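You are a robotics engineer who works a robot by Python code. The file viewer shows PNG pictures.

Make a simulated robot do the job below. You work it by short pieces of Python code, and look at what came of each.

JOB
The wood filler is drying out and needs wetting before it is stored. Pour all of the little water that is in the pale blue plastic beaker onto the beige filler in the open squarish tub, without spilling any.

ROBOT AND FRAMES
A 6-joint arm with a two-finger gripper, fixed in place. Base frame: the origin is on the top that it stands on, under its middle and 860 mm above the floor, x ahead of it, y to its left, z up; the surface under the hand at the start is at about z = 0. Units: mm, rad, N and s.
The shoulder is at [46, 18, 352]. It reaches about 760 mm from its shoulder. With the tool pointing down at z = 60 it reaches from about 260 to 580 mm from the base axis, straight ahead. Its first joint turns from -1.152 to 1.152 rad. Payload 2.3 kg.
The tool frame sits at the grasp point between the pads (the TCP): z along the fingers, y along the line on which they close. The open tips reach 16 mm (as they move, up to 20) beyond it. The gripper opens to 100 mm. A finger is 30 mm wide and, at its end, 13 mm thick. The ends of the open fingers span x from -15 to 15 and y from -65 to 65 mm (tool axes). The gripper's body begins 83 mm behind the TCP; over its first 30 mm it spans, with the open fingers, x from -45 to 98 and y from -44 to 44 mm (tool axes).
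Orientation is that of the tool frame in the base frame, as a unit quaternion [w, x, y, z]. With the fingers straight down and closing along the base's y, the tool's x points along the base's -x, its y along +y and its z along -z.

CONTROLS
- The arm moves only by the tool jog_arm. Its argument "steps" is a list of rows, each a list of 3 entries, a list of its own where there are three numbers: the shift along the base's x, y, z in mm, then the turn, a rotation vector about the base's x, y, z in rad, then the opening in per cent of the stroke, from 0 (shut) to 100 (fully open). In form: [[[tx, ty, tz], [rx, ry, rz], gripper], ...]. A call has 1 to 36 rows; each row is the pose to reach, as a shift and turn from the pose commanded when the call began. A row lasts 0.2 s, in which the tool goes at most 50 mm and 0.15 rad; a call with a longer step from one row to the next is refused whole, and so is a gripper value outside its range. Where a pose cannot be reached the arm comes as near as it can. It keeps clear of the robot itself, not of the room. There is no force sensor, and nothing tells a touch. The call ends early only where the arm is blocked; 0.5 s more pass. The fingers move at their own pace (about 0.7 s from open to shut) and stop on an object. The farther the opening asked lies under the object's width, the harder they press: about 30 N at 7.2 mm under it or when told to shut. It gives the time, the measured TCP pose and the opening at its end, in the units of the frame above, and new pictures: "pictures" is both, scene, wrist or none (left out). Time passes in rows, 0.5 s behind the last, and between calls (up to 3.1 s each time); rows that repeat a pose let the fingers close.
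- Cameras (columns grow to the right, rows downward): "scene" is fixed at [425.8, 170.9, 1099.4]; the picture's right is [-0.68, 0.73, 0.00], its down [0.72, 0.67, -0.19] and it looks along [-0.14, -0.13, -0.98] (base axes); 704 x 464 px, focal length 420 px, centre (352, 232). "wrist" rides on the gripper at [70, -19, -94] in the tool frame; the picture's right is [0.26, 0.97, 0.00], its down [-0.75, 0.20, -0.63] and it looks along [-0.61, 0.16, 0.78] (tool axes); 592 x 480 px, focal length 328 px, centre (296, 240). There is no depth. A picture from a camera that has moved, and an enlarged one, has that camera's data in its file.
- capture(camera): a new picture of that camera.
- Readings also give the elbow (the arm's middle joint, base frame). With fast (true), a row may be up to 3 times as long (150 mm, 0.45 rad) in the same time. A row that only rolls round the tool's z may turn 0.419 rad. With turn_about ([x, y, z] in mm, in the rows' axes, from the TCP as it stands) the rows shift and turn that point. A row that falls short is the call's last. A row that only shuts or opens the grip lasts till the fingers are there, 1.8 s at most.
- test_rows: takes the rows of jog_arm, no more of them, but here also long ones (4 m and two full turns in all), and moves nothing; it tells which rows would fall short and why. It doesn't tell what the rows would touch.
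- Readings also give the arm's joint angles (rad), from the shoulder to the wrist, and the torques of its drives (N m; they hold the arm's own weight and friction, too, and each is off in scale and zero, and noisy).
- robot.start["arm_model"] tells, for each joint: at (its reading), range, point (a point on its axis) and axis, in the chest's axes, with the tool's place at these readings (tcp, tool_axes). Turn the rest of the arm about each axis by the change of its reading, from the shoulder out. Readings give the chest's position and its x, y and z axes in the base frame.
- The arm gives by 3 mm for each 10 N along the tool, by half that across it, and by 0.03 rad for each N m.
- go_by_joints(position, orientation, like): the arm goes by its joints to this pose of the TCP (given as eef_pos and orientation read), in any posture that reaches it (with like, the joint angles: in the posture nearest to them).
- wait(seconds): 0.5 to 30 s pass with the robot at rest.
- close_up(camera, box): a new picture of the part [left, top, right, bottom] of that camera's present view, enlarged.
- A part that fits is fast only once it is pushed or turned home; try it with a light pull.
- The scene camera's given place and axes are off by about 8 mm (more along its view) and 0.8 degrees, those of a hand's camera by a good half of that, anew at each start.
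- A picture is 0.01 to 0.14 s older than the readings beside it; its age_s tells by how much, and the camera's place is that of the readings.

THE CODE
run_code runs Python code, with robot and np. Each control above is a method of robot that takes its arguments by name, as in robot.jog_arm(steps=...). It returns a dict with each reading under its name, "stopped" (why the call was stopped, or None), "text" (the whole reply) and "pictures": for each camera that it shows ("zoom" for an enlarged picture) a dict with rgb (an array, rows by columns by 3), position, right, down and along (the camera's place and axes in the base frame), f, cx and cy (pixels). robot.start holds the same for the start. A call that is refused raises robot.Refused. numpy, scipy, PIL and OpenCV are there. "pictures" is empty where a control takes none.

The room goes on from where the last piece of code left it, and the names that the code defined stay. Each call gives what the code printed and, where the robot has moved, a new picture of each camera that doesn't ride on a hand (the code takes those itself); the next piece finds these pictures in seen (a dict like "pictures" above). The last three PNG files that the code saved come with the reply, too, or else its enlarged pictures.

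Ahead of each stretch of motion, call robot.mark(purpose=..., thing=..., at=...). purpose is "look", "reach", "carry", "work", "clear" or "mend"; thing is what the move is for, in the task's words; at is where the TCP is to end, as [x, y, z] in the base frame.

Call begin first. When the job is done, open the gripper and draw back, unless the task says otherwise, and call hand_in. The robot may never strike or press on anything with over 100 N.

Request:
begin()

```text
The code runs in /workdir/runs/start0.
time: 0.0
eef_pos: [351.4, 138.9, 386.6]
orientation: [-0.001, 0.0, 1.0, -0.001]
width: 99.9
joint angles: [-0.377, 0.209, 0.0, 1.618, 0.0, 1.312, 0.377]
joint torques: [-0.52, -7.48, -0.82, -3.52, 0.04, 0.13, 0.08]
elbow: [125.3, 50.4, 636.9]
chest position: [-0.3, 0.7, 352.1]
chest axes: [[1.0, 0.0, 0.0], [0.0, 1.0, 0.0], [0.0, 0.0, 1.0]]
at 0 s; pictures: scene
```

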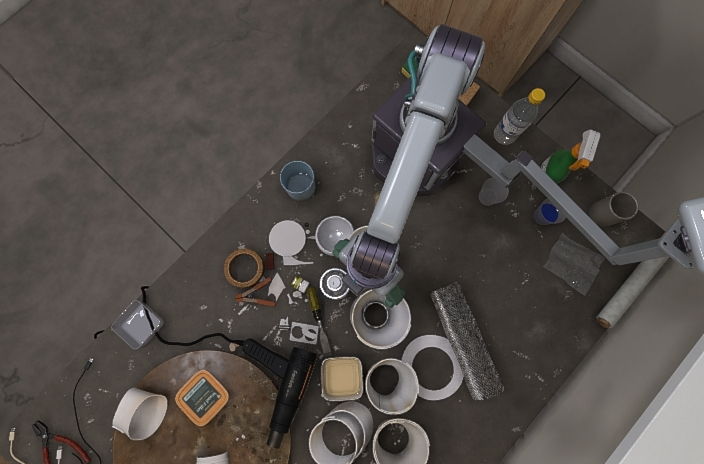

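```python
import json
print(robot.start.keys())
print(robot.start['arm_model'])
print(robot.start['text'])
for k,v in robot.start['pictures'].items():
    print(k,{a:b for a,b in v.items() if a!='rgb'})
from PIL import Image
def save(p,n): Image.fromarray(p['rgb']).save(n)
r=robot.close_up(camera='scene',box=[240,140,360,220]); zb=r['pictures']['zoom']; save(zb,'b.png'); print({a:b for a,b in zb.items() if a!='rgb'})
r=robot.close_up(camera='scene',box=[280,335,400,415]); zt=r['pictures']['zoom']; save(zt,'t.png')
r=robot.capture(camera='wrist'); w0=r['pictures']['wrist']; save(w0,'w.png'); print({a:b for a,b in w0.items() if a!='rgb'})
```

```text
dict_keys(['stopped', 'text', 'time', 'eef_pos', 'orientation', 'width', 'joint angles', 'joint torques', 'elbow', 'chest position', 'chest axes', 'pictures', 'arm_model'])
{'at': [-0.37734, 0.21014, 0.0, 1.61809, 0.00035, 1.31284, 0.37734], 'range': [[-1.11701, 1.11701], [-1.46608, 2.05949], [0.0, 0.0], [0.03491, 2.56563], [-2.86234, 2.86234], [-2.00713, 2.00713], [-3.00197, 3.00197]], 'point': [[0.0, 0.0, -112.0], [46.5, 18.4, 0.0], [63.8, 25.3, 87.2], [127.8, 50.6, 285.0], [203.8, 80.8, 290.5], [352.4, 139.7, 248.4], [352.4, 139.7, 185.4]], 'axis': [[0.0, 0.0, -1.0], [-0.3684, 0.9297, 0.0], [0.0, 0.0, 0.0], [-0.3684, 0.9297, 0.0], [0.899, 0.3563, -0.2546], [-0.3684, 0.9297, 0.0003], [0.0004, 0.0005, -1.0]], 'slides': [False, False, False, False, False, False, False], 'tcp': [352.5, 139.8, 35.4], 'tool_axes': [[-1.0, 0.0001, -0.0004], [0.0001, 1.0, 0.0005], [0.0004, 0.0005, -1.0]]}
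time: 0.0
eef_pos: [351.4, 138.9, 386.6]
orientation: [-0.001, 0.0, 1.0, -0.001]
width: 99.9
joint angles: [-0.377, 0.209, 0.0, 1.618, 0.0, 1.312, 0.377]
joint torques: [-0.52, -7.48, -0.82, -3.52, 0.04, 0.13, 0.08]
elbow: [125.3, 50.4, 636.9]
chest position: [-0.3, 0.7, 352.1]
chest axes: [[1.0, 0.0, 0.0], [0.0, 1.0, 0.0], [0.0, 0.0, 1.0]]
scene {'position': array([ 425.8,  170.9, 1099.4]), 'right': array([-0.6783,  0.7347,  0.    ]), 'down': array([ 0.7208,  0.6655, -0.194 ]), 'along': array([-0.1425, -0.1316, -0.981 ]), 'f': 420.2, 'cx': 352.0, 'cy': 232.0, 'age_s': 0.067}
wrist {'position': array([281.3, 120.3, 482.7]), 'right': array([-2.580e-01,  9.661e-01,  8.000e-04]), 'down': array([0.7505, 0.1999, 0.6298]), 'along': array([ 0.6083,  0.1631, -0.7767]), 'f': 328.2, 'cx': 296.0, 'cy': 240.0, 'age_s': 0.027}
{'position': array([ 425.8,  170.9, 1099.4]), 'right': array([-0.6783,  0.7347,  0.    ]), 'down': array([ 0.7208,  0.6655, -0.194 ]), 'along': array([-0.1425, -0.1316, -0.981 ]), 'f': 2437.4, 'cx': 653.6, 'cy': 533.6, 'age_s': 0.067}
{'position': array([281.3, 120.3, 482.7]), 'right': array([-2.580e-01,  9.661e-01,  8.000e-04]), 'down': array([0.7505, 0.1999, 0.6298]), 'along': array([ 0.6083,  0.1631, -0.7767]), 'f': 328.2, 'cx': 296.0, 'cy': 240.0, 'age_s': 0.027}
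at 0 s; pictures: b.png, t.png, w.png
```

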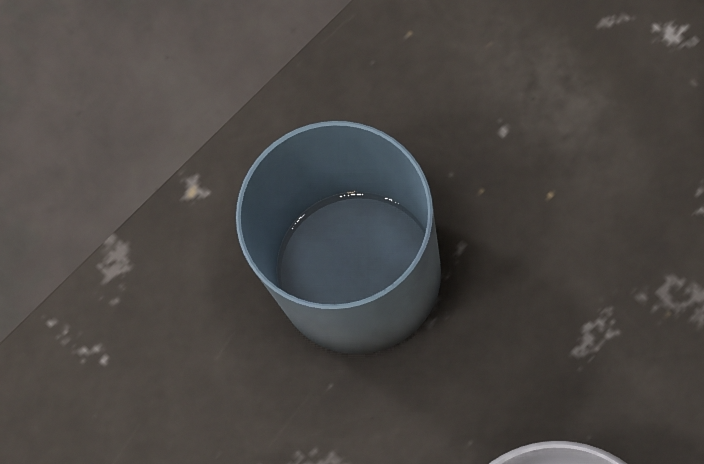

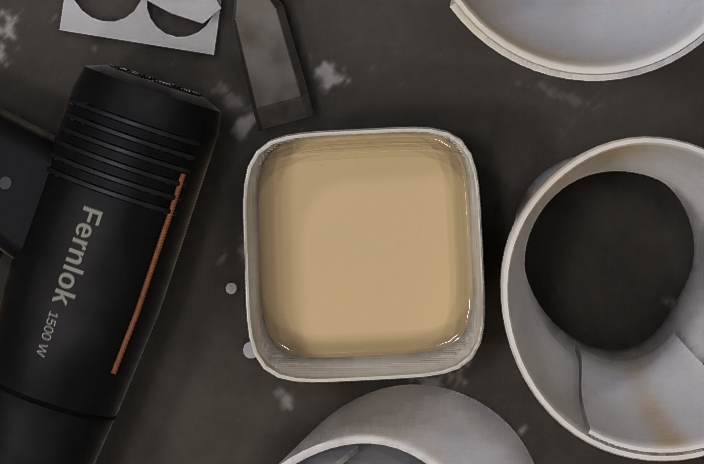

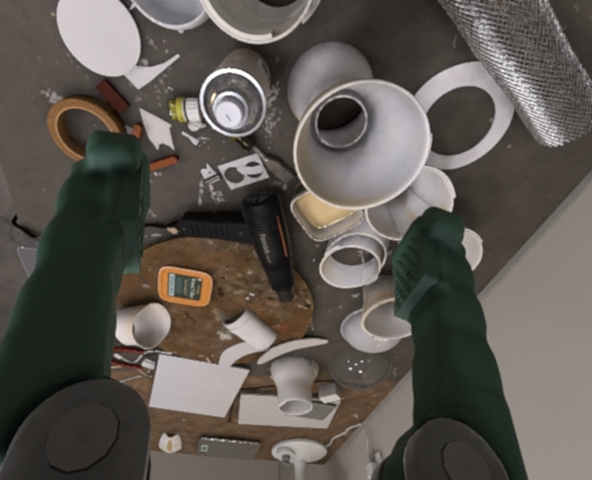

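```python
r=robot.close_up(camera='scene',box=[260,270,500,464]); z1=r['pictures']['zoom']; save(z1,'a1.png')
r=robot.close_up(camera='scene',box=[210,140,450,330]); z2=r['pictures']['zoom']; save(z2,'a2.png')
r=robot.close_up(camera='wrist',box=[240,150,480,345]); zw=r['pictures']['zoom']; save(zw,'a3.png')
for z in (z1,z2,zw): print(z['rgb'].shape,{a:b for a,b in z.items() if a!='rgb'})
```

```text
(464, 704, 3) {'position': array([ 425.8,  170.9, 1099.4]), 'right': array([-0.6783,  0.7347,  0.    ]), 'down': array([ 0.7208,  0.6655, -0.194 ]), 'along': array([-0.1425, -0.1316, -0.981 ]), 'f': 1005.1, 'cx': 285.0, 'cy': -90.9, 'age_s': 0.067}
(464, 704, 3) {'position': array([ 425.8,  170.9, 1099.4]), 'right': array([-0.6783,  0.7347,  0.    ]), 'down': array([ 0.7208,  0.6655, -0.194 ]), 'along': array([-0.1425, -0.1316, -0.981 ]), 'f': 1026.3, 'cx': 405.7, 'cy': 224.7, 'age_s': 0.067}
(480, 592, 3) {'position': array([281.3, 120.3, 482.7]), 'right': array([-2.580e-01,  9.661e-01,  8.000e-04]), 'down': array([0.7505, 0.1999, 0.6298]), 'along': array([ 0.6083,  0.1631, -0.7767]), 'f': 807.8, 'cx': 138.5, 'cy': 221.5, 'age_s': 0.027}
at 0 s; pictures: a1.png, a2.png, a3.png
```

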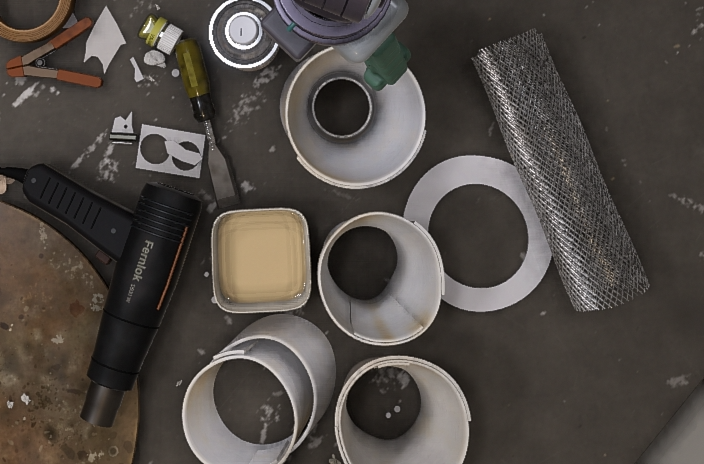

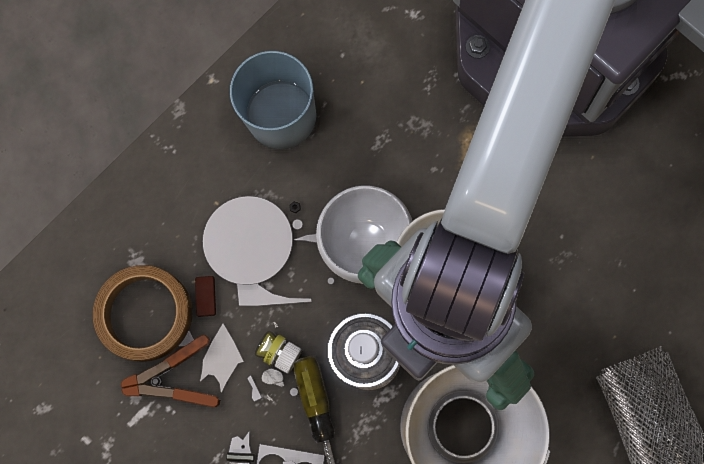

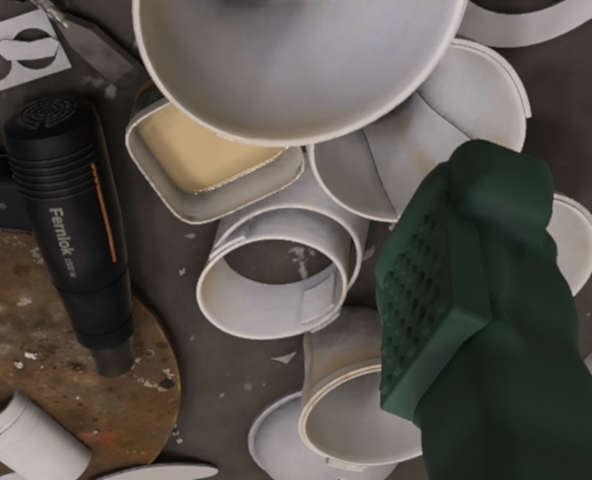

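```python
r=robot.close_up(camera='wrist',box=[180,20,450,240]); zw2=r['pictures']['zoom']; save(zw2,'a1.png')
r=robot.close_up(camera='wrist',box=[280,175,380,256]); zw3=r['pictures']['zoom']; save(zw3,'a2.png')
r=robot.close_up(camera='scene',box=[300,240,435,360]); z3=r['pictures']['zoom']; save(z3,'a3.png')
s0=robot.start['pictures']['scene']
def ray(c,u,v):
    d=c['along']+c['right']*(u-c['cx'])/c['f']+c['down']*(v-c['cy'])/c['f']; return d/np.linalg.norm(d)
def onz(c,u,v,z):
    d=ray(c,u,v); return c['position']+d*(z-c['position'][2])/d[2]
def proj(c,P):
    P=np.asarray(P,float)-c['position']; 
    M=np.linalg.inv(np.array([c['right'],c['down'],c['along']]).T)
    q=P@M.T
    return np.stack([c['cx']+c['f']*q[...,0]/q[...,2],c['cy']+c['f']*q[...,1]/q[...,2]],-1)
def tri(*obs):
    A=np.zeros((3,3));b=np.zeros(3)
    for c,u,v in obs:
        d=ray(c,u,v);M=np.eye(3)-np.outer(d,d);A+=M;b+=M@c['position']
    P=np.linalg.solve(A,b)
    return P.round(1),[round(float(np.linalg.norm(np.cross(P-c['position'],ray(c,u,v)))),1) for c,u,v in obs]
for z in (0,50,80,100,120):
    print(z,'beaker rim',onz(zb,335,214,z).round(),np.linalg.norm(onz(zb,237,214,z)-onz(zb,434,214,z)).round(1),'tub',onz(zt,364,254,z).round(),np.linalg.norm(onz(zt,245,254,z)-onz(zt,484,254,z)).round(1))
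print(onz(zb,360,275,0),np.linalg.norm(onz(zb,280,275,0)-onz(zb,441,275,0)))
```

```text
0 beaker rim [ 255. -191.    0.] 93.0 tub [557. 258.   0.] 102.8
50 beaker rim [ 263. -175.   50.] 88.8 tub [551. 254.  50.] 98.1
80 beaker rim [ 268. -165.   80.] 86.2 tub [548. 252.  80.] 95.3
100 beaker rim [ 271. -158.  100.] 84.5 tub [545. 250. 100.] 93.4
120 beaker rim [ 274. -152.  120.] 82.8 tub [543. 249. 120.] 91.6
[ 268.66667414 -161.87488867    0.        ] 75.60799154333866
at 0 s; pictures: a1.png, a2.png, a3.png
```

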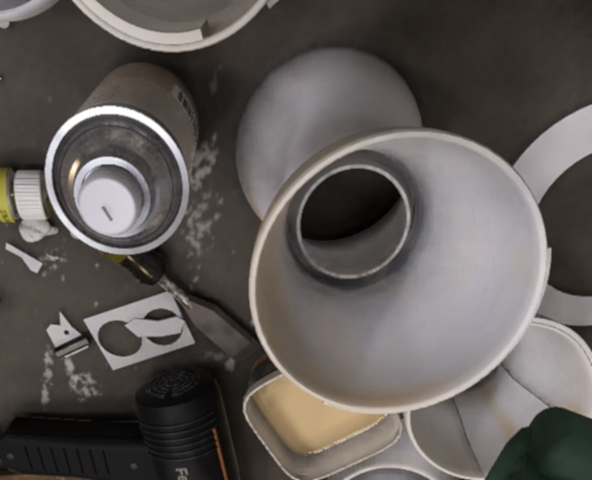

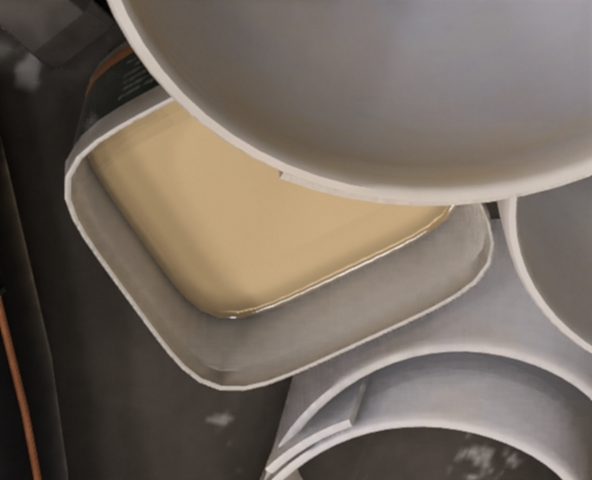

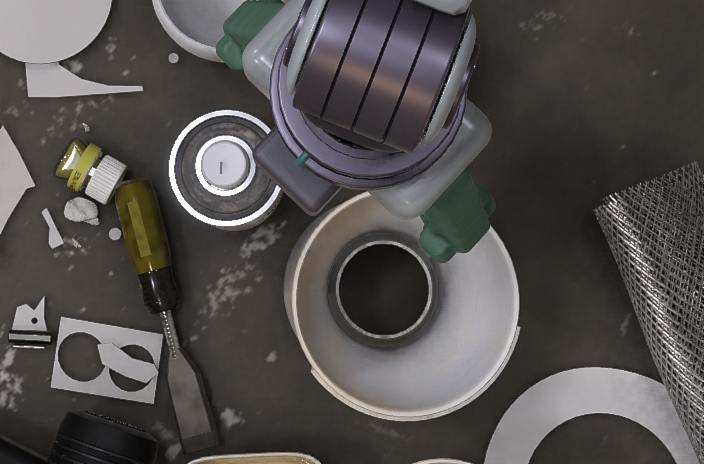

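```python
from scipy.optimize import least_squares
def fitc(obs,x0):
    def res(x):
        o=[]
        for c,pts in obs:
            for u,v in pts:
                P=onz(c,u,v,x[2]); o.append(np.hypot(P[0]-x[0],P[1]-x[1])-x[3])
        return o
    r=least_squares(res,x0); return r.x.round(1),np.abs(r.fun).max().round(1)
print('funnel',fitc([(z3,[(519,300),(410,420),(293,310),(311,373),(330,215),(480,393)]),(zw2,[(249,290),(410,128),(548,255),(380,413),(300,160),(280,368),(500,360)])],[430,230,200,60]))
print('can',fitc([(z3,[(168,168),(228,109),(228,228),(186,210)]),(zw2,[(45,175),(120,104),(190,180),(120,254)])],[400,100,200,30]))
print('pipe R',fitc([(z1,[(318,275),(381,212),(444,280),(382,345)]),(zw,[(307,155),(460,39),(527,120),(385,220),(330,197)])],[500,330,150,60]))
print('pipe front',fitc([(z1,[(182,415),(240,355),(298,420),(195,455),(200,372)]),(zw,[(196,295),(275,233),(349,280),(270,339)])],[600,330,150,60]))
print('tub corner',tri((zt,262,371),(zw3,215,388)),tri((zt,250,160),(zw3,67,180)),tri((zt,475,358),(zw3,493,245)))
print('filler corner',tri((zt,275,345),(zw3,225,317)),tri((zt,463,343),(zw3,450,210)))
print('can nozzle',tri((z3,222,167),(zw2,106,212)))
print('heat gun tip',tri((z1,98,424),(zw,114,375)), tri((z1,192,227),(zw,92,165)),tri((z1,163,308),(zw,113,262)))
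import cv2
def ortho(c,z,x0,x1,y0,y1,s=3):
    X,Y=np.meshgrid(np.arange(x1,x0,-1/s),np.arange(y1,y0,-1/s),indexing='ij')
    uv=proj(c,np.stack([X,Y,np.full_like(X,z)],-1)).astype(np.float32)
    return cv2.remap(c['rgb'],uv[...,0],uv[...,1],cv2.INTER_LINEAR)
ims=[]
for z in (50,60,70,80):
    a=ortho(zt,z,470,630,170,330,2);b=ortho(zw3,z,470,630,170,330,2)
    ims.append((a//2+b//2))
Image.fromarray(np.vstack([np.hstack(ims[:2]),np.hstack(ims[2:])])).save('o.png')
```

```text
funnel (array([389.4, 216.7, 188.5,  64.1]), np.float64(5.9))
can (array([400.7,  88.4, 127.2,  34.3]), np.float64(4.4))
pipe R (array([483.1, 341.4,  95.5,  60.9]), np.float64(5.8))
pipe front (array([676.6, 338.5,  25.8,  57.1]), np.float64(6.5))
tub corner (array([615.1, 250.9,  44.4]), [4.7, 4.7]) (array([557.8, 190.9,  43.5]), [3.9, 3.9]) (array([554.2, 314.1,  32.1]), [4.1, 4.1])
filler corner (array([607.9, 251.4,  19.3]), [3.1, 3.1]) (array([556.3, 306.9,  13.9]), [6.2, 6.2])
can nozzle (array([401.7,  89.6, 163. ]), [4.7, 4.7])
heat gun tip (array([766. , 235.5,  61.9]), [5.3, 5.3]) (array([575.1, 175.2,  58.2]), [6.7, 6.7]) (array([648.6, 207. ,  62.5]), [6.5, 6.5])
at 0 s; pictures: o.png
```

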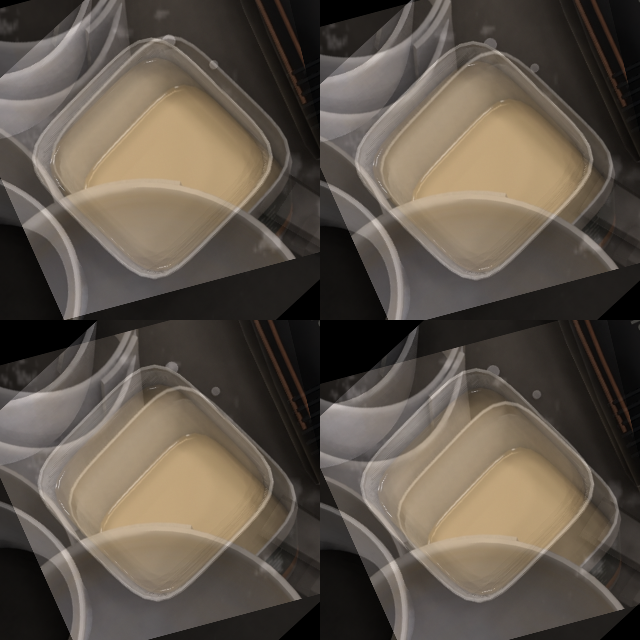

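```python
def zoom(cam,box):
    return robot.close_up(camera=cam,box=box)['pictures']['zoom']
def mosaic(cam,W,H,k=3):
    # full view at k times the resolution out of close-ups
    base=robot.capture(camera=cam)['pictures'][cam]
    big=np.zeros((H*k,W*k,3),np.uint8)
    for i in range(k):
        for j in range(k):
            z=zoom(cam,[W*j/k,H*i/k,W*(j+1)/k,H*(i+1)/k])
            s=z['f']/(base['f']*k)
            A=np.array([[1/s,0,base['cx']*k-z['cx']/s],[0,1/s,base['cy']*k-z['cy']/s]])
            im=cv2.warpAffine(z['rgb'],A,(W*k,H*k),borderMode=cv2.BORDER_REPLICATE)
            big[H*i:H*(i+1),W*j:W*(j+1)]=im[H*i:H*(i+1),W*j:W*(j+1)]
    c=dict(base);c['rgb']=big;c['f']=base['f']*k;c['cx']=base['cx']*k;c['cy']=base['cy']*k
    return c
S0=mosaic('scene',704,464,4); W0=mosaic('wrist',592,480,4)
a=ortho(S0,0,200,800,-250,500,1.4);b=ortho(W0,0,200,800,-250,500,1.4)
Image.fromarray(a).save('a1.png');Image.fromarray(b).save('a2.png');Image.fromarray(a//2+b//2).save('a3.png')
print(onz(zb,0,343,0),onz(zb,352,0,0))
```

```text
[ 406.47638056 -262.39694979    0.        ] [ 172.3460149  -260.41579352    0.        ]
at 0 s; pictures: a1.png, a2.png, a3.png
```

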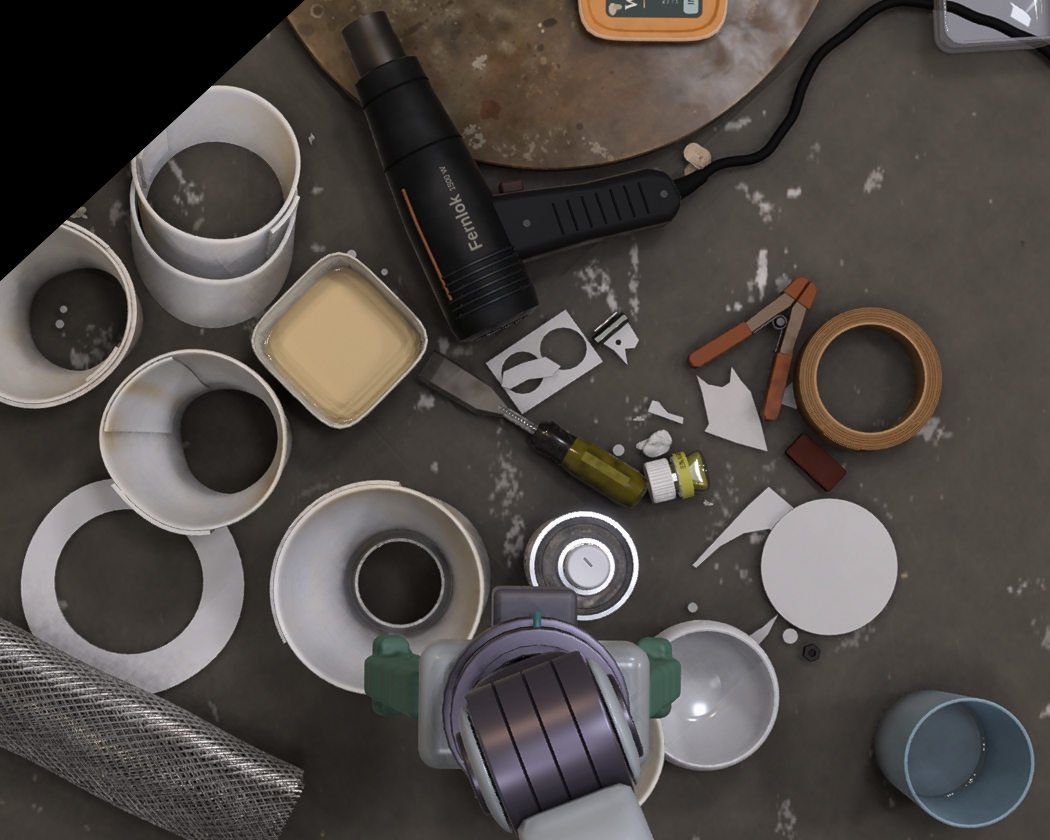

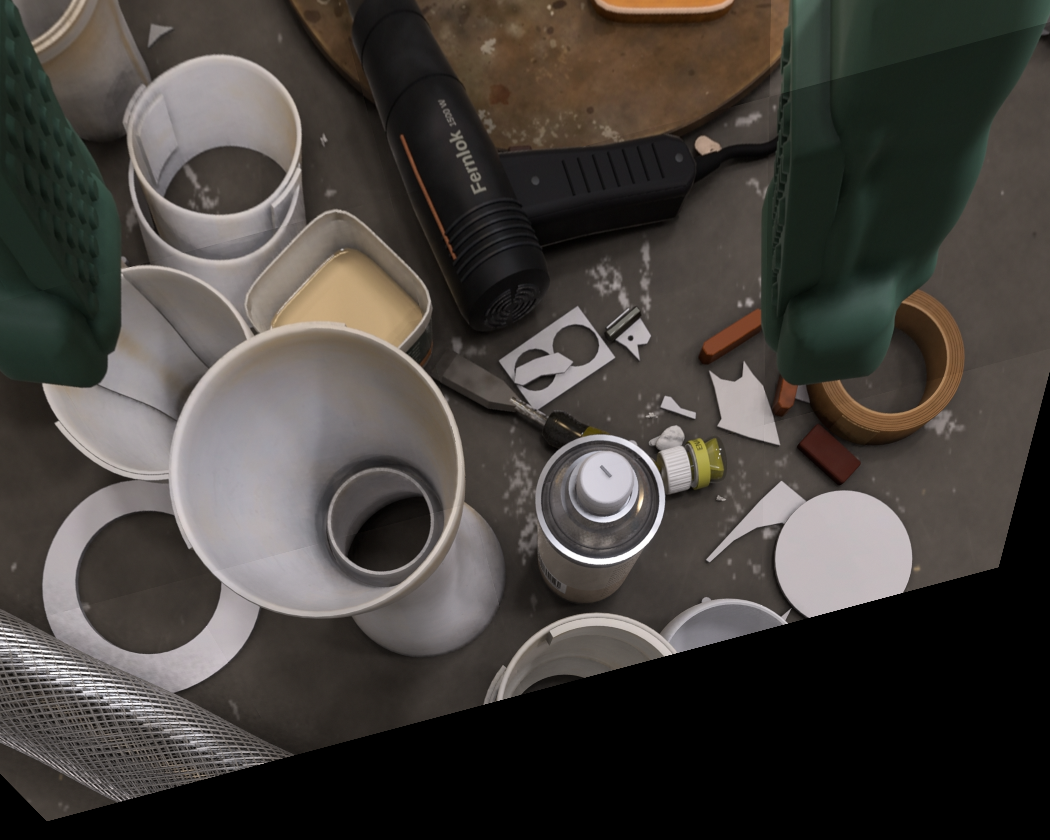

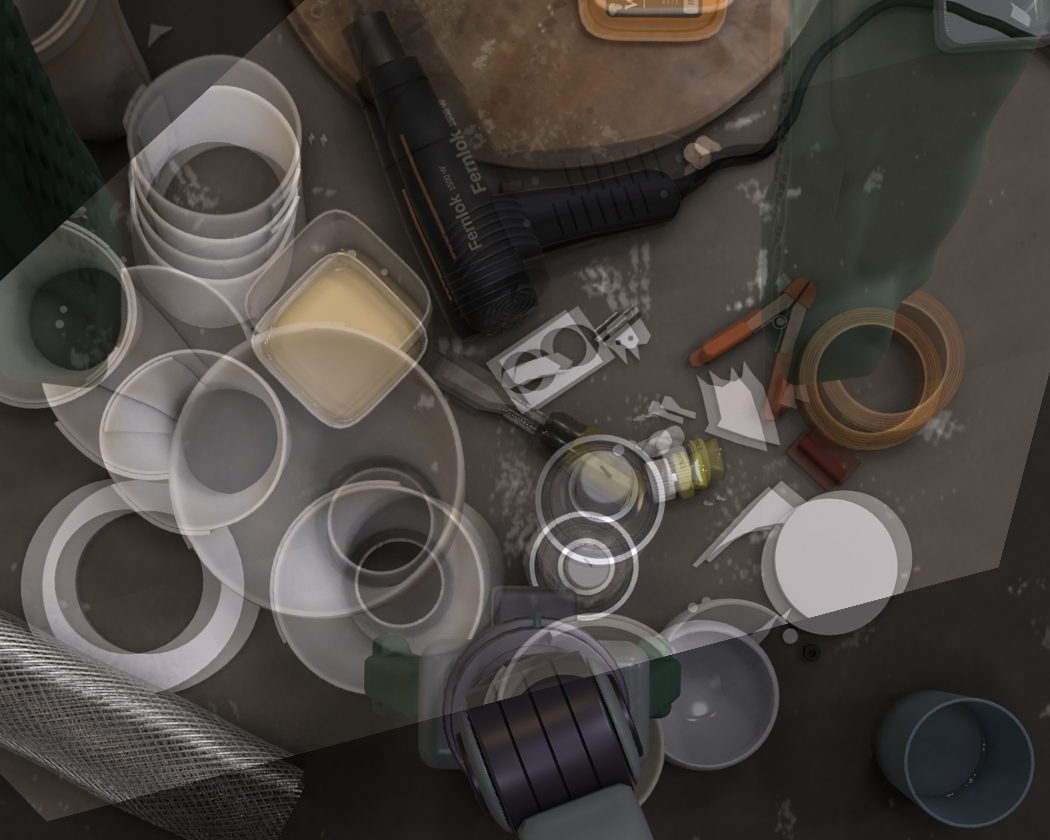

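```python
from scipy.spatial.transform import Rotation as Ro
def o2p(c,col,row): return proj(c,[800-row/1.4,500-col/1.4,0])
pairs=[((486,364),(499,360)),((566,310),(578,306)),((522,412),(535,408)),((602,361),(614,356)),((695,567),(708,562)),((769,487),(781,481)),((766,450),(780,445)),((732,367),(744,362)),((311,138),(323,140)),((129,581),(150,582)),((932,429),(944,421)),((737,123),(749,119))]
def adj(c,x,Rt=None):
    # x: shift and turn; for the wrist they are given in tool axes (Rt)
    t=x[:3];w=x[3:6]
    if Rt is not None: t=Rt@t; w=Rt@w
    R=Ro.from_rotvec(w).as_matrix(); d=dict(c)
    d['position']=c['position']+t
    for k in('right','down','along'): d[k]=R@c[k]
    return d
def q2R(q): return Ro.from_quat([q[1],q[2],q[3],q[0]]).as_matrix()
def R2q(R): q=Ro.from_matrix(R).as_quat(); return [q[3],q[0],q[1],q[2]]
R0=q2R(robot.start['orientation'])
obsS=[o2p(S0,*a) for a,b in pairs]; obsW=[o2p(W0,*b) for a,b in pairs]
def res(x):
    s=adj(S0,x[:6]);w=adj(W0,x[6:12],R0);o=[]
    for a,b in zip(obsS,obsW):
        o+=list((onz(s,*a,x[12]+1)-onz(w,*b,x[12]+1))[:2]/1.2)
    o+=list(x[:3]/np.array([5,5,9]))+list(x[3:6]/0.009)+list(x[6:9]/3)+list(x[9:12]/0.005)+[x[12]/1.5]
    return np.array(o)
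sol=least_squares(res,np.zeros(13),x_scale=[1,1,1,.002,.002,.002]*2+[1]); cal=sol.x
print(cal.round(4),sol.fun.round(1))
AS=lambda c:adj(c,cal[:6]); AW=lambda c,R=R0:adj(c,cal[6:12],R)
def fo(c,pts): return [tuple(o2p(c,*p)) for p in pts]
Sa,Wa=AS(S0),AW(W0)
print('funnel',fitc([(Sa,fo(S0,[(271,590),(385,482),(484,585),(360,691),(300,515)])),(Wa,fo(W0,[(171,470),(320,323),(465,470),(320,616)]))],[430,230,200,60]))
print('can',fitc([(Sa,fo(S0,[(528,567),(584,511),(639,566),(584,621)])),(Wa,fo(W0,[(536,500),(600,435),(665,500),(600,564)]))],[400,100,200,30]))
print('pipeR',fitc([(Sa,fo(S0,[(100,440),(193,349),(289,440),(195,533)])),(Wa,fo(W0,[(45,385),(145,266),(155,479),(230,305)]))],[400,300,100,60]))
print('pipeF',fitc([(Sa,fo(S0,[(133,160),(220,86),(301,165),(220,250)])),(Wa,fo(W0,[(127,135),(215,55),(302,135),(215,222)]))],[650,340,100,60]))
print('tub corner',tri((AS(zt),262,371),(AW(zw3),215,388)),tri((AS(zt),250,160),(AW(zw3),67,180)),tri((AS(zt),475,358),(AW(zw3),493,245)))
print('filler corner',tri((AS(zt),275,345),(AW(zw3),225,317)),tri((AS(zt),463,343),(AW(zw3),450,210)))
print('can nozzle',tri((AS(z3),222,167),(AW(zw2),106,212)))
print('heat gun tip',tri((AS(z1),98,424),(AW(zw),114,375)), tri((AS(z1),183,227),(AW(zw),92,165)),tri((AS(z1),163,308),(AW(zw),113,262)))
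print('gun stripe',tri((Sa,*o2p(S0,403,189)),(Wa,*o2p(W0,402,136))),tri((Sa,*o2p(S0,451,299)),(Wa,*o2p(W0,455,260))),'screw',tri((Sa,*o2p(S0,527,223)),(Wa,*o2p(W0,535,181))),'F',tri((Sa,*o2p(S0,478,248)),(Wa,*o2p(W0,480,192))))
for z in (70,80,90,100): print(z,onz(AS(zb),335,214,z).round(1),np.linalg.norm(onz(AS(zb),237,214,z)-onz(AS(zb),434,214,z)).round(1))
print(onz(AS(zb),360,275,0))
for z in (40,50,60): print(z,onz(AS(zt),364,254,z).round(1))
ims=[]
for z in (35,45,55,65):
    a=ortho(AS(zt),z,470,630,170,330,2);b=ortho(AW(zw3),z,470,630,170,330,2)
    ims.append((a//2+b//2))
Image.fromarray(np.vstack([np.hstack(ims[:2]),np.hstack(ims[2:])])).save('o.png')
```

```text
[-2.1770e-01 -1.2203e+00 -6.4609e+00 -6.7000e-03 -1.8000e-03  6.9000e-03
 -7.5300e-02  4.3620e-01 -1.5451e+00 -3.9000e-03  1.7000e-03  1.9000e-03
 -2.0660e-01] [-1.  -0.2 -0.6 -0.2 -0.5 -0.3 -0.8 -0.3  0.5 -0.5  0.1 -0.6  0.6  0.8
  0.2 -0.1  0.5 -0.4  0.9  1.  -0.2 -0.3  0.4  1.1 -0.  -0.2 -0.7 -0.7
 -0.2  0.8 -0.   0.1 -0.5 -0.8  0.3  0.4 -0.1]
funnel (array([389.9, 211.8, 198.7,  61.8]), np.float64(0.9))
can (array([401.5,  85.4, 123.7,  34.6]), np.float64(0.6))
pipeR (array([478.8, 334.5, 107.3,  59.4]), np.float64(1.7))
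pipeF (array([670.5, 331.7,  36.7,  56.8]), np.float64(1.7))
tub corner (array([612.6, 247. ,  50.5]), [0.4, 0.4]) (array([557. , 187.8,  47.1]), [0.6, 0.6]) (array([550.7, 308.1,  42.6]), [0.3, 0.3])
filler corner (array([605.3, 247.4,  26. ]), [1.3, 1.3]) (array([552.9, 301.2,  24. ]), [1.6, 1.6])
can nozzle (array([404.1,  86. , 156. ]), [0.5, 0.5])
heat gun tip (array([763. , 232.4,  65.9]), [1.8, 1.8]) (array([581.3, 169.6,  52.1]), [1.5, 1.5]) (array([647.1, 204. ,  66. ]), [2.4, 2.4])
gun stripe (array([652.3, 203.2,  58.6]), [0.1, 0.1]) (array([579.7, 170.7,  50.6]), [0.3, 0.3]) screw (array([632.3, 119.3,  47.8]), [0.2, 0.2]) F (array([611.8, 153.1,  65.1]), [0.6, 0.6])
70 [ 270.7 -176.    70. ] 86.8
80 [ 272.2 -172.6   80. ] 85.9
90 [ 273.7 -169.3   90. ] 85.1
100 [ 275.2 -165.9  100. ] 84.2
[ 273.42470283 -170.12583487    0.        ]
40 [552.7 247.3  40. ]
50 [551.5 246.6  50. ]
60 [550.3 245.8  60. ]
at 0 s; pictures: o.png
```

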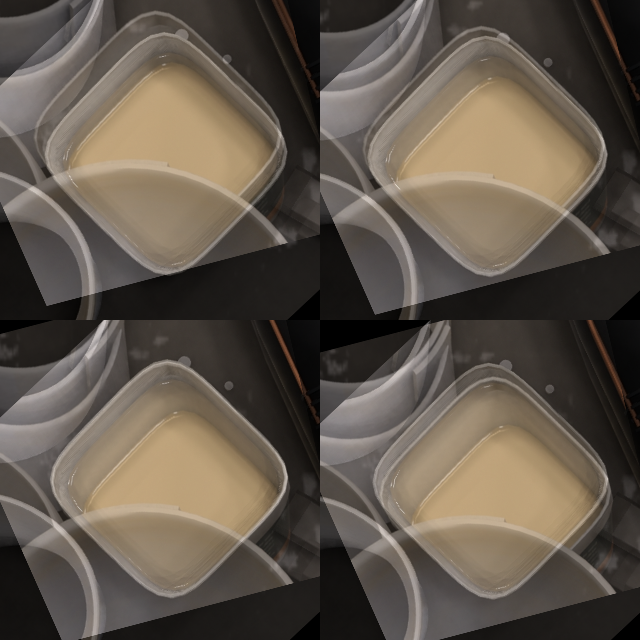

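```python
am=robot.start['arm_model']; chest=np.array(robot.start['chest position'])
JI=[0,1,3,4,5,6]
Q0=np.array(am['at'])[JI]; PT=np.array(am['point'])[JI]+chest; AX=np.array(am['axis'])[JI]; AX/=np.linalg.norm(AX,axis=1)[:,None]
RG=np.array(am['range'])[JI]; T0=np.array(am['tcp'])+chest; RT0=Ro.from_matrix(np.array(am['tool_axes']).T).as_matrix()
def fk(q):
    R=np.eye(3);t=np.zeros(3);pts=[]
    for i in range(6):
        pts.append(R@PT[i]+t)
        Ri=Ro.from_rotvec(AX[i]*(q[i]-Q0[i])).as_matrix()
        t=t+R@(PT[i]-Ri@PT[i]);R=R@Ri
    return R@T0+t,R@RT0,pts
def ik(P,R,q0):
    def r(q):
        p,Rq,_=fk(q); return np.r_[p-P,200*Ro.from_matrix(Rq@R.T).as_rotvec()]
    s=least_squares(r,q0,method='lm'); return s.x,np.linalg.norm(s.fun)
rad=np.radians
def Rtool(h,p,a=0):
    h,p,a=rad(h),rad(p),rad(a)
    z=np.array([np.cos(h)*np.cos(p),np.sin(h)*np.cos(p),-np.sin(p)]);x=np.array([np.cos(h)*np.sin(p),np.sin(h)*np.sin(p),np.cos(p)])
    return np.array([x,np.cross(z,x),z]).T@Ro.from_rotvec([0,0,a]).as_matrix()
def interp(P0,Ra,P1,Rb,n):
    w=Ro.from_matrix(Rb@Ra.T).as_rotvec()
    return [(P0+(P1-P0)*s,Ro.from_rotvec(w*s).as_matrix()@Ra) for s in np.arange(1,n+1)/n]
def track(path,q):
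    out=[]
    for P,R in path:
        q,e=ik(P,R,q); out.append(np.r_[q,e])
    return np.array(out)
np.set_printoptions(suppress=True,linewidth=160,precision=2)
Pst=np.array(robot.start['eef_pos']); B=np.array([273.5,-170,50.])
for h,p in [(90,25),(80,25),(70,30),(90,20)]:
    Rg=Rtool(h,p); pre=B-80*Rg[:,2]
    path=interp(Pst,R0,pre,Rg,8)+[(B,Rg)]+[(B+[0,0,80],Rg)]+interp(B+[0,0,80],Rg,np.array([590,240,200.]),Rtool(85,p),6)+[(np.array([590,240,140.]),Rtool(85,p,a)) for a in (-40,-80,-120,-140)]
    print(h,p);print(track(path,Q0))
print(Rtool(90,25,-90))
```

```text
90 25
[[-0.18  0.21  1.79  0.14  1.22  0.3   0.  ]
 [ 0.03  0.27  1.9   0.27  1.17  0.19  0.  ]
 [ 0.23  0.4   1.95  0.36  1.15  0.09  0.  ]
 [ 0.42  0.57  1.93  0.42  1.16  0.02  0.  ]
 [ 0.6   0.77  1.83  0.45  1.22  0.01  0.  ]
 [ 0.75  0.99  1.65  0.46  1.33  0.05  0.  ]
 [ 0.89  1.22  1.39  0.47  1.48  0.16  0.  ]
 [ 1.01  1.48  1.01  0.51  1.69  0.33  0.  ]
 [ 0.93  1.46  1.34  0.58  1.42  0.21  0.  ]
 [ 0.93  1.21  1.54  0.58  1.46  0.24  0.  ]
 [ 0.74  1.14  1.65  0.76  1.38  0.26  0.  ]
 [ 0.55  1.11  1.68  0.95  1.33  0.32  0.  ]
 [ 0.36  1.1   1.61  1.11  1.3   0.43  0.  ]
 [ 0.19  1.12  1.45  1.22  1.27  0.59  0.  ]
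 [ 0.04  1.2   1.17  1.28  1.24  0.82  0.  ]
 [-0.08  1.4   0.64  1.24  1.24  1.19  0.  ]
 [-0.08  1.61  0.41  1.23  1.24  0.51  0.  ]
 [-0.08  1.61  0.41  1.23  1.24 -0.19  0.  ]
 [-0.08  1.61  0.41  1.23  1.24 -0.88  0.  ]
 [-0.08  1.62  0.41  1.23  1.24 -1.23  0.  ]]
80 25
[[-0.17  0.2   1.81  0.15  1.21  0.31  0.  ]
 [ 0.04  0.25  1.94  0.3   1.14  0.2   0.  ]
 [ 0.26  0.37  2.01  0.41  1.11  0.08  0.  ]
 [ 0.46  0.54  2.    0.49  1.11 -0.    0.  ]
 [ 0.65  0.74  1.92  0.53  1.16 -0.02  0.  ]
 [ 0.81  0.96  1.76  0.55  1.25  0.03  0.  ]
 [ 0.96  1.18  1.53  0.56  1.38  0.13  0.  ]
 [ 1.09  1.41  1.22  0.59  1.55  0.3   0.  ]
 [ 0.98  1.43  1.46  0.7   1.32  0.18  0.  ]
 [ 0.98  1.17  1.66  0.69  1.37  0.22  0.  ]
 [ 0.78  1.11  1.76  0.87  1.3   0.22  0.  ]
 [ 0.57  1.08  1.78  1.05  1.26  0.27  0.  ]
 [ 0.37  1.07  1.7   1.19  1.25  0.38  0.  ]
 [ 0.19  1.1   1.52  1.28  1.23  0.56  0.  ]
 [ 0.04  1.18  1.22  1.31  1.21  0.8   0.  ]
 [-0.08  1.4   0.64  1.24  1.24  1.19  0.  ]
 [-0.08  1.61  0.41  1.23  1.24  0.51  0.  ]
 [-0.08  1.61  0.41  1.23  1.24 -0.19  0.  ]
 [-0.08  1.61  0.41  1.23  1.24 -0.88  0.  ]
 [-0.08  1.62  0.41  1.23  1.24 -1.23  0.  ]]
70 30
[[-0.18  0.18  1.83  0.15  1.19  0.33  0.  ]
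 [ 0.04  0.21  1.98  0.31  1.1   0.23  0.  ]
 [ 0.26  0.31  2.08  0.44  1.04  0.12  0.  ]
 [ 0.47  0.47  2.1   0.54  1.03  0.02  0.  ]
 [ 0.67  0.66  2.05  0.61  1.05 -0.02  0.  ]
 [ 0.85  0.86  1.93  0.64  1.11  0.    0.  ]
 [ 1.01  1.07  1.75  0.66  1.2   0.1   0.  ]
 [ 1.14  1.27  1.52  0.68  1.31  0.25  0.  ]
 [ 1.02  1.34  1.67  0.85  1.13  0.12  0.  ]
 [ 1.02  1.08  1.84  0.82  1.19  0.19  0.  ]
 [ 0.8   1.03  1.93  1.    1.14  0.18  0.  ]
 [ 0.57  1.    1.92  1.15  1.13  0.24  0.  ]
 [ 0.36  0.99  1.81  1.26  1.12  0.37  0.  ]
 [ 0.17  1.03  1.6   1.3   1.12  0.57  0.  ]
 [ 0.02  1.13  1.27  1.27  1.13  0.84  0.  ]
 [-0.1   1.37  0.65  1.15  1.21  1.26  0.  ]
 [-0.1   1.56  0.47  1.15  1.2   0.54  0.  ]
 [-0.1   1.56  0.47  1.15  1.2  -0.15  0.  ]
 [-0.1   1.56  0.47  1.15  1.2  -0.85  0.  ]
 [-0.1   1.56  0.47  1.15  1.2  -1.2   0.  ]]
90 20
[[-0.17  0.22  1.79  0.15  1.23  0.28  0.  ]
 [ 0.04  0.29  1.9   0.28  1.18  0.16  0.  ]
 [ 0.25  0.42  1.94  0.38  1.17  0.06  0.  ]
 [ 0.44  0.61  1.9   0.43  1.2  -0.01  0.  ]
 [ 0.61  0.82  1.78  0.46  1.28 -0.02  0.  ]
 [ 0.76  1.05  1.58  0.47  1.4   0.04  0.  ]
 [ 0.9   1.3   1.29  0.48  1.58  0.16  0.  ]
 [ 1.02  1.6   0.84  0.53  1.83  0.36  0.  ]
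 [ 0.93  1.53  1.24  0.59  1.53  0.22  0.  ]
 [ 0.93  1.27  1.47  0.59  1.55  0.24  0.  ]
 [ 0.75  1.2   1.59  0.78  1.46  0.25  0.  ]
 [ 0.56  1.16  1.63  0.96  1.41  0.3   0.  ]
 [ 0.37  1.15  1.57  1.13  1.38  0.4   0.  ]
 [ 0.2   1.17  1.42  1.26  1.35  0.56  0.  ]
 [ 0.05  1.25  1.15  1.34  1.3   0.78  0.  ]
 [-0.07  1.44  0.62  1.33  1.28  1.14  0.  ]
 [-0.07  1.73  0.23  1.3   1.3   0.55  0.  ]
 [-0.07  1.73  0.23  1.3   1.3  -0.15  0.  ]
 [-0.07  1.73  0.22  1.3   1.3  -0.84  0.  ]
 [-0.07  1.73  0.22  1.29  1.3  -1.19  0.  ]]
[[-1.    0.    0.  ]
 [ 0.    0.42  0.91]
 [ 0.    0.91 -0.42]]
at 0 s; pictures: none, as the robot has not moved
```

```python
fl=zoom('wrist',[20,120,230,290]); fr=zoom('wrist',[330,195,540,365]); save(fl,'a1.png'); save(fr,'a2.png')
for c in (fl,fr):
    print(c['f'],c['cx'],c['cy'])
print(R0.T@(W0['position']-Pst), R0.T@W0['right'],R0.T@W0['down'],R0.T@W0['along'])
```

```text
925.1 778.1 338.7
925.1 -95.8 127.2
[ 70.29 -18.79 -95.92] [ 0.26  0.97 -0.  ] [-0.75  0.2  -0.63] [-0.61  0.16  0.78]
at 0 s; pictures: a1.png, a2.png
```

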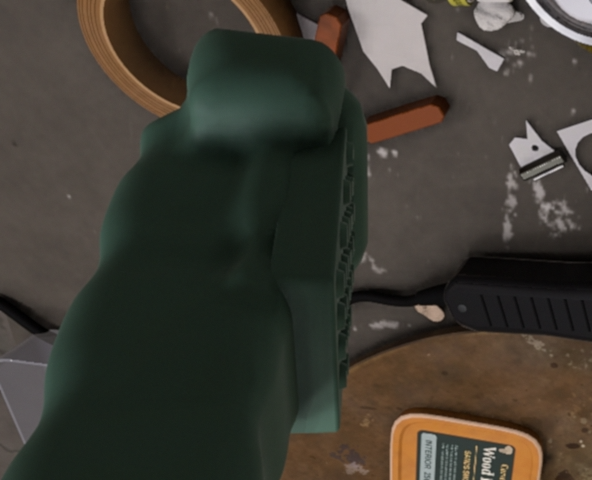

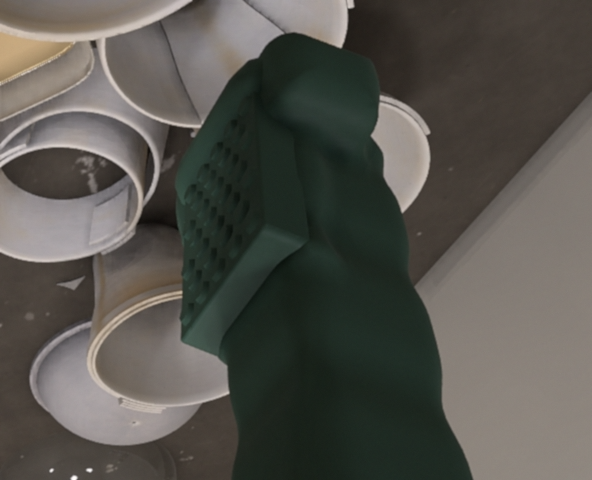

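```python
def totool(c,P,R):
    d=dict(c);d['position']=R.T@(c['position']-P)
    for k in('right','down','along'): d[k]=R.T@c[k]
    return d
def ony(c,u,v,y):
    d=ray(c,u,v);return c['position']+d*(y-c['position'][1])/d[1]
for A in (lambda c:c,AW):
    L=totool(A(fl),Pst,R0);Rr=totool(A(fr),Pst,R0)
    for l,r_ in [((339,431),(183,341)),((291,433),(220,356)),((336,290),(266,229)),((367,250),(177,188))]:
        M=np.diag([1,-1,1.]);Lm=dict(L)
        for k in('position','right','down','along'): Lm[k]=M@L[k]
        print(tri((Lm,*l),(Rr,*r_)),ony(L,*l,-50),ony(Rr,*r_,50))
# clearance model
BH,BR,Br,GZ=88,42.6,38,50
def beaker_pts():
    a=np.linspace(0,2*np.pi,36,endpoint=False)
    return np.vstack([np.c_[(Br+(BR-Br)*s)*np.cos(a),(Br+(BR-Br)*s)*np.sin(a),np.full(36,s*BH)] for s in np.linspace(0,1,7)])
def box(x,y,z,n=5):
    return np.array(np.meshgrid(np.linspace(*x,n),np.linspace(*y,n),np.linspace(*z,n))).reshape(3,-1).T
aa=np.linspace(0,2*np.pi,16,endpoint=False)
HAND={'fing':np.vstack([box((-15,15),(40,58),(-10,20)),box((-15,15),(-58,-40),(-10,20)),box((-17,17),(35,66),(-83,-10)),box((-17,17),(-66,-35),(-83,-10))]),
 'body':np.vstack([box((-45,45),(-55,55),(-135,-83))]+[np.c_[45*np.cos(aa),45*np.sin(aa),np.full(16,z)] for z in np.linspace(-250,-135,6)]),
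 'cam':box((45,100),(-44,44),(-130,-83))}
CYL={'funnel':(390,212,64,202),'can':(402,86,36,130),'noz':(402,86,14,160),'pipeR':(479,335,61,110),'pipeF':(650,335,80,45),'pipeG':(570,452,62,110),'pipeH':(285,90,60,130),'bowl':(305,-10,52,70),'tub':(551,246,62,54),'tape':(530,-125,52,30)}
CAP={'gun':((585,150,33),(760,230,40),35),'handle':((635,140,25),(660,25,25),26)}
def clear(Pw):
    o={'table':Pw[:,2].min()}
    for k,(x,y,r,h) in CYL.items():
        dr=np.hypot(Pw[:,0]-x,Pw[:,1]-y)-r;dz=Pw[:,2]-h
        o[k]=np.where((dr>0)|(dz>0),np.hypot(np.maximum(dr,0),np.maximum(dz,0)),np.maximum(dr,dz)).min()
    for k,(a,b,r) in CAP.items():
        a=np.array(a,float);b=np.array(b,float);s=np.clip((Pw-a)@(b-a)/((b-a)@(b-a)),0,1)
        o[k]=np.linalg.norm(Pw-a-s[:,None]*(b-a),axis=1).min()-r
    k=min(o,key=o.get);return k,round(float(o[k]))
def setgrasp(Pg,Rg,base):
    global BT,BAX,BRIM
    BT=(beaker_pts()+base-Pg)@Rg; BAX=Rg.T@np.array([0,0,1.]); BRIM=Rg.T@(base+[0,0,BH]-Pg)
def lip(R):
    ax=R@BAX;dn=np.array([0,0,-1.]);l=dn-ax*(dn@ax);l/=np.linalg.norm(l)
    return R@BRIM+BR*l,np.degrees(np.arccos(ax[2])),np.degrees(np.arctan2(ax[1],ax[0]))
def report(P,R,held=True):
    o={k:clear(v@R.T+P) for k,v in HAND.items()}
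    if held:o['beaker']=clear(BT@R.T+P)
    return o
for p,h in [(25,76),(20,78),(20,85)]:
    Rg=Rtool(90,p);setgrasp(B,Rg,np.array([B[0],B[1],0]));q=np.array([-0.08,1.3,.9,1.2,1.2,1.])
    print(p,h)
    for a,lz,lx in [(30,150,575),(50,125,570),(70,105,565),(85,95,563),(100,90,560),(115,88,558),(130,88,556)]:
        R=Rtool(h,p,-a);lo,th,ps=lip(R);P=np.array([lx,244,lz])-lo;q,e=ik(P,R,q)
        print(a,round(th),round(ps),P.round(),q,round(e),report(P,R))
```

```text
(array([-31.3,  53.4,  -5.8]), [0.3, 0.3]) [-21.6  -50.   -14.72] [-26.41  50.    -9.75]
(array([-30.6,  58.6,  -8.2]), [0.3, 0.3]) [ -8.94 -50.   -27.3 ] [-19.19  50.   -17.69]
(array([-4.4, 52.1, -7.8]), [0.6, 0.6]) [ -0.11 -50.   -13.77] [ -1.8   50.   -10.01]
(array([-32.1,  63. ,  34.1]), [0.8, 0.8]) [ -1.5  -50.    -3.89] [-16.41  50.    13.08]
(array([-28. ,  51.6, -10.1]), [0.1, 0.1]) [-23.18 -50.   -14.48] [-25.65  50.   -12.13]
(array([-27.3,  56.7, -12.4]), [0.1, 0.1]) [-10.24 -50.   -27.37] [-18.53  50.   -20.  ]
(array([ -1.8,  50.3, -12.4]), [0.4, 0.4]) [ -1.39 -50.   -13.42] [ -1.2   50.   -12.49]
(array([-27.7,  60.3,  27.1]), [1.0, 1.0]) [ -2.88 -50.    -3.23] [-15.56  50.    10.32]
25 76
30 27 172 [630. 237. 136.] [-0.09  1.72  0.19  1.24  1.12  0.85] 5 {'fing': ('tub', 35), 'body': ('gun', 43), 'cam': ('funnel', 83), 'beaker': ('gun', 20)}
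50 45 177 [627. 241. 128.] [-0.09  1.73  0.19  1.24  1.11  0.49] 5 {'fing': ('tub', 17), 'body': ('gun', 33), 'cam': ('funnel', 54), 'beaker': ('gun', 16)}
70 63 -178 [618. 246. 125.] [-0.1   1.76  0.15  1.23  1.13  0.17] 0 {'fing': ('tub', 9), 'body': ('gun', 34), 'cam': ('funnel', 40), 'beaker': ('gun', 21)}
85 76 -173 [610. 250. 127.] [-0.11  1.9  -0.15  1.17  1.18  0.07] 0 {'fing': ('tub', 11), 'body': ('gun', 42), 'cam': ('funnel', 37), 'beaker': ('tub', 30)}
100 88 -167 [599. 253. 131.] [-0.12  1.98 -0.35  1.13  1.22 -0.07] 0 {'fing': ('tub', 15), 'body': ('gun', 49), 'cam': ('funnel', 22), 'beaker': ('pipeR', 30)}
115 100 -160 [587. 254. 136.] [-0.12  2.05 -0.51  1.1   1.25 -0.25] 0 {'fing': ('tub', 21), 'body': ('gun', 52), 'cam': ('funnel', 7), 'beaker': ('pipeR', 22)}
130 110 -152 [574. 254. 141.] [-0.12  2.1  -0.64  1.08  1.29 -0.44] 0 {'fing': ('tub', 30), 'body': ('funnel', 35), 'cam': ('funnel', 0), 'beaker': ('pipeR', 18)}
20 78
30 28 173 [630. 237. 137.] [-0.07  1.74  0.19  1.33  1.15  0.78] 12 {'fing': ('tub', 36), 'body': ('gun', 35), 'cam': ('funnel', 82), 'beaker': ('gun', 21)}
50 47 177 [627. 241. 130.] [-0.08  1.76  0.19  1.34  1.15  0.41] 11 {'fing': ('tub', 18), 'body': ('gun', 25), 'cam': ('funnel', 57), 'beaker': ('gun', 17)}
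70 65 -179 [617. 245. 128.] [-0.09  1.76  0.19  1.34  1.16  0.06] 5 {'fing': ('tub', 11), 'body': ('gun', 28), 'cam': ('funnel', 42), 'beaker': ('gun', 23)}
85 79 -175 [608. 248. 129.] [-0.09  1.84  0.02  1.3   1.2  -0.1 ] 0 {'fing': ('tub', 14), 'body': ('gun', 36), 'cam': ('funnel', 39), 'beaker': ('tub', 34)}
100 92 -170 [596. 250. 134.] [-0.1   1.97 -0.28  1.24  1.24 -0.19] 0 {'fing': ('tub', 17), 'body': ('gun', 43), 'cam': ('funnel', 23), 'beaker': ('pipeR', 30)}
115 105 -164 [583. 251. 139.] [-0.1   2.05 -0.46  1.21  1.27 -0.35] 0 {'fing': ('tub', 23), 'body': ('gun', 46), 'cam': ('funnel', 7), 'beaker': ('pipeR', 21)}
130 117 -156 [569. 250. 143.] [-0.1   2.12 -0.61  1.19  1.3  -0.53] 0 {'fing': ('tub', 32), 'body': ('funnel', 34), 'cam': ('funnel', 0), 'beaker': ('pipeR', 16)}
20 85
30 28 -180 [630. 244. 137.] [-0.08  1.73  0.19  1.3   1.2   0.75] 28 {'fing': ('tub', 36), 'body': ('gun', 35), 'cam': ('funnel', 88), 'beaker': ('tub', 22)}
50 47 -176 [627. 248. 130.] [-0.09  1.75  0.19  1.31  1.2   0.39] 27 {'fing': ('tub', 18), 'body': ('gun', 25), 'cam': ('funnel', 64), 'beaker': ('gun', 21)}
70 65 -172 [617. 252. 128.] [-0.09  1.75  0.19  1.31  1.21  0.04] 21 {'fing': ('tub', 11), 'body': ('gun', 27), 'cam': ('funnel', 51), 'beaker': ('pipeF', 27)}
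85 79 -168 [607. 254. 129.] [-0.1   1.75  0.19  1.31  1.23 -0.22] 14 {'fing': ('tub', 14), 'body': ('gun', 36), 'cam': ('funnel', 49), 'beaker': ('tub', 34)}
100 92 -163 [595. 255. 134.] [-0.1   1.75  0.19  1.3   1.26 -0.48] 5 {'fing': ('tub', 17), 'body': ('gun', 41), 'cam': ('funnel', 31), 'beaker': ('pipeR', 27)}
115 105 -157 [582. 254. 139.] [-0.1   1.61  0.51  1.35  1.24 -0.91] 0 {'fing': ('tub', 23), 'body': ('gun', 41), 'cam': ('funnel', 17), 'beaker': ('pipeR', 20)}
130 117 -149 [569. 252. 143.] [-0.09  1.5   0.75  1.4   1.22 -1.31] 0 {'fing': ('tub', 32), 'body': ('gun', 41), 'cam': ('funnel', 13), 'beaker': ('pipeR', 17)}
at 0 s; pictures: none, as the robot has not moved
```

```python
def Rpour(p,phi,psi,th):
    # beaker frame: hand heads along +x_b, lip at azimuth phi; pours toward psi, tilted by th
    Rb=Ro.from_euler('z',psi,degrees=True)*Ro.from_euler('y',th,degrees=True)*Ro.from_euler('z',-phi,degrees=True)
    return Rb.as_matrix()@Rtool(0,p)
def reach(P,R):
    W=P-213*R[:,2];return np.hypot(np.hypot(W[0],W[1])-50,W[2]-352)
TC=np.array([551,246.])
for p in (15,25):
    Rg=Rtool(90,p);setgrasp(B,Rg,np.array([B[0],B[1],0]))
    rows=[]
    for phi in range(-120,121,10):
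        for psi in range(-90,270,10):
            cs=[];rs=[]
            for th,lz,bk in [(65,112,15),(78,100,14),(90,92,10),(102,88,6),(115,88,5)]:
                R=Rpour(p,phi,psi,th);lo,_,_=lip(R);P=np.r_[TC-bk*np.array([np.cos(rad(psi)),np.sin(rad(psi))]),lz]-lo
                rs.append(reach(P,R))
                if rs[-1]>532:break
                rp=report(P,R);k=min(rp,key=lambda k:rp[k][1]);cs.append((rp[k][1],k,rp[k][0],th))
                if cs[-1][0]<3:break
            else: rows.append((min(cs)[0],phi,psi,round(max(rs)),min(cs)))
    rows.sort(reverse=True);print(p)
    for r_ in rows[:25]:print(r_)
```

```text
15
(10, 20, 100, 529, (10, 'fing', 'funnel', 102))
(9, 20, 110, 506, (9, 'fing', 'funnel', 115))
(4, 20, 120, 504, (4, 'body', 'funnel', 115))
25
at 0 s; pictures: none, as the robot has not moved
```

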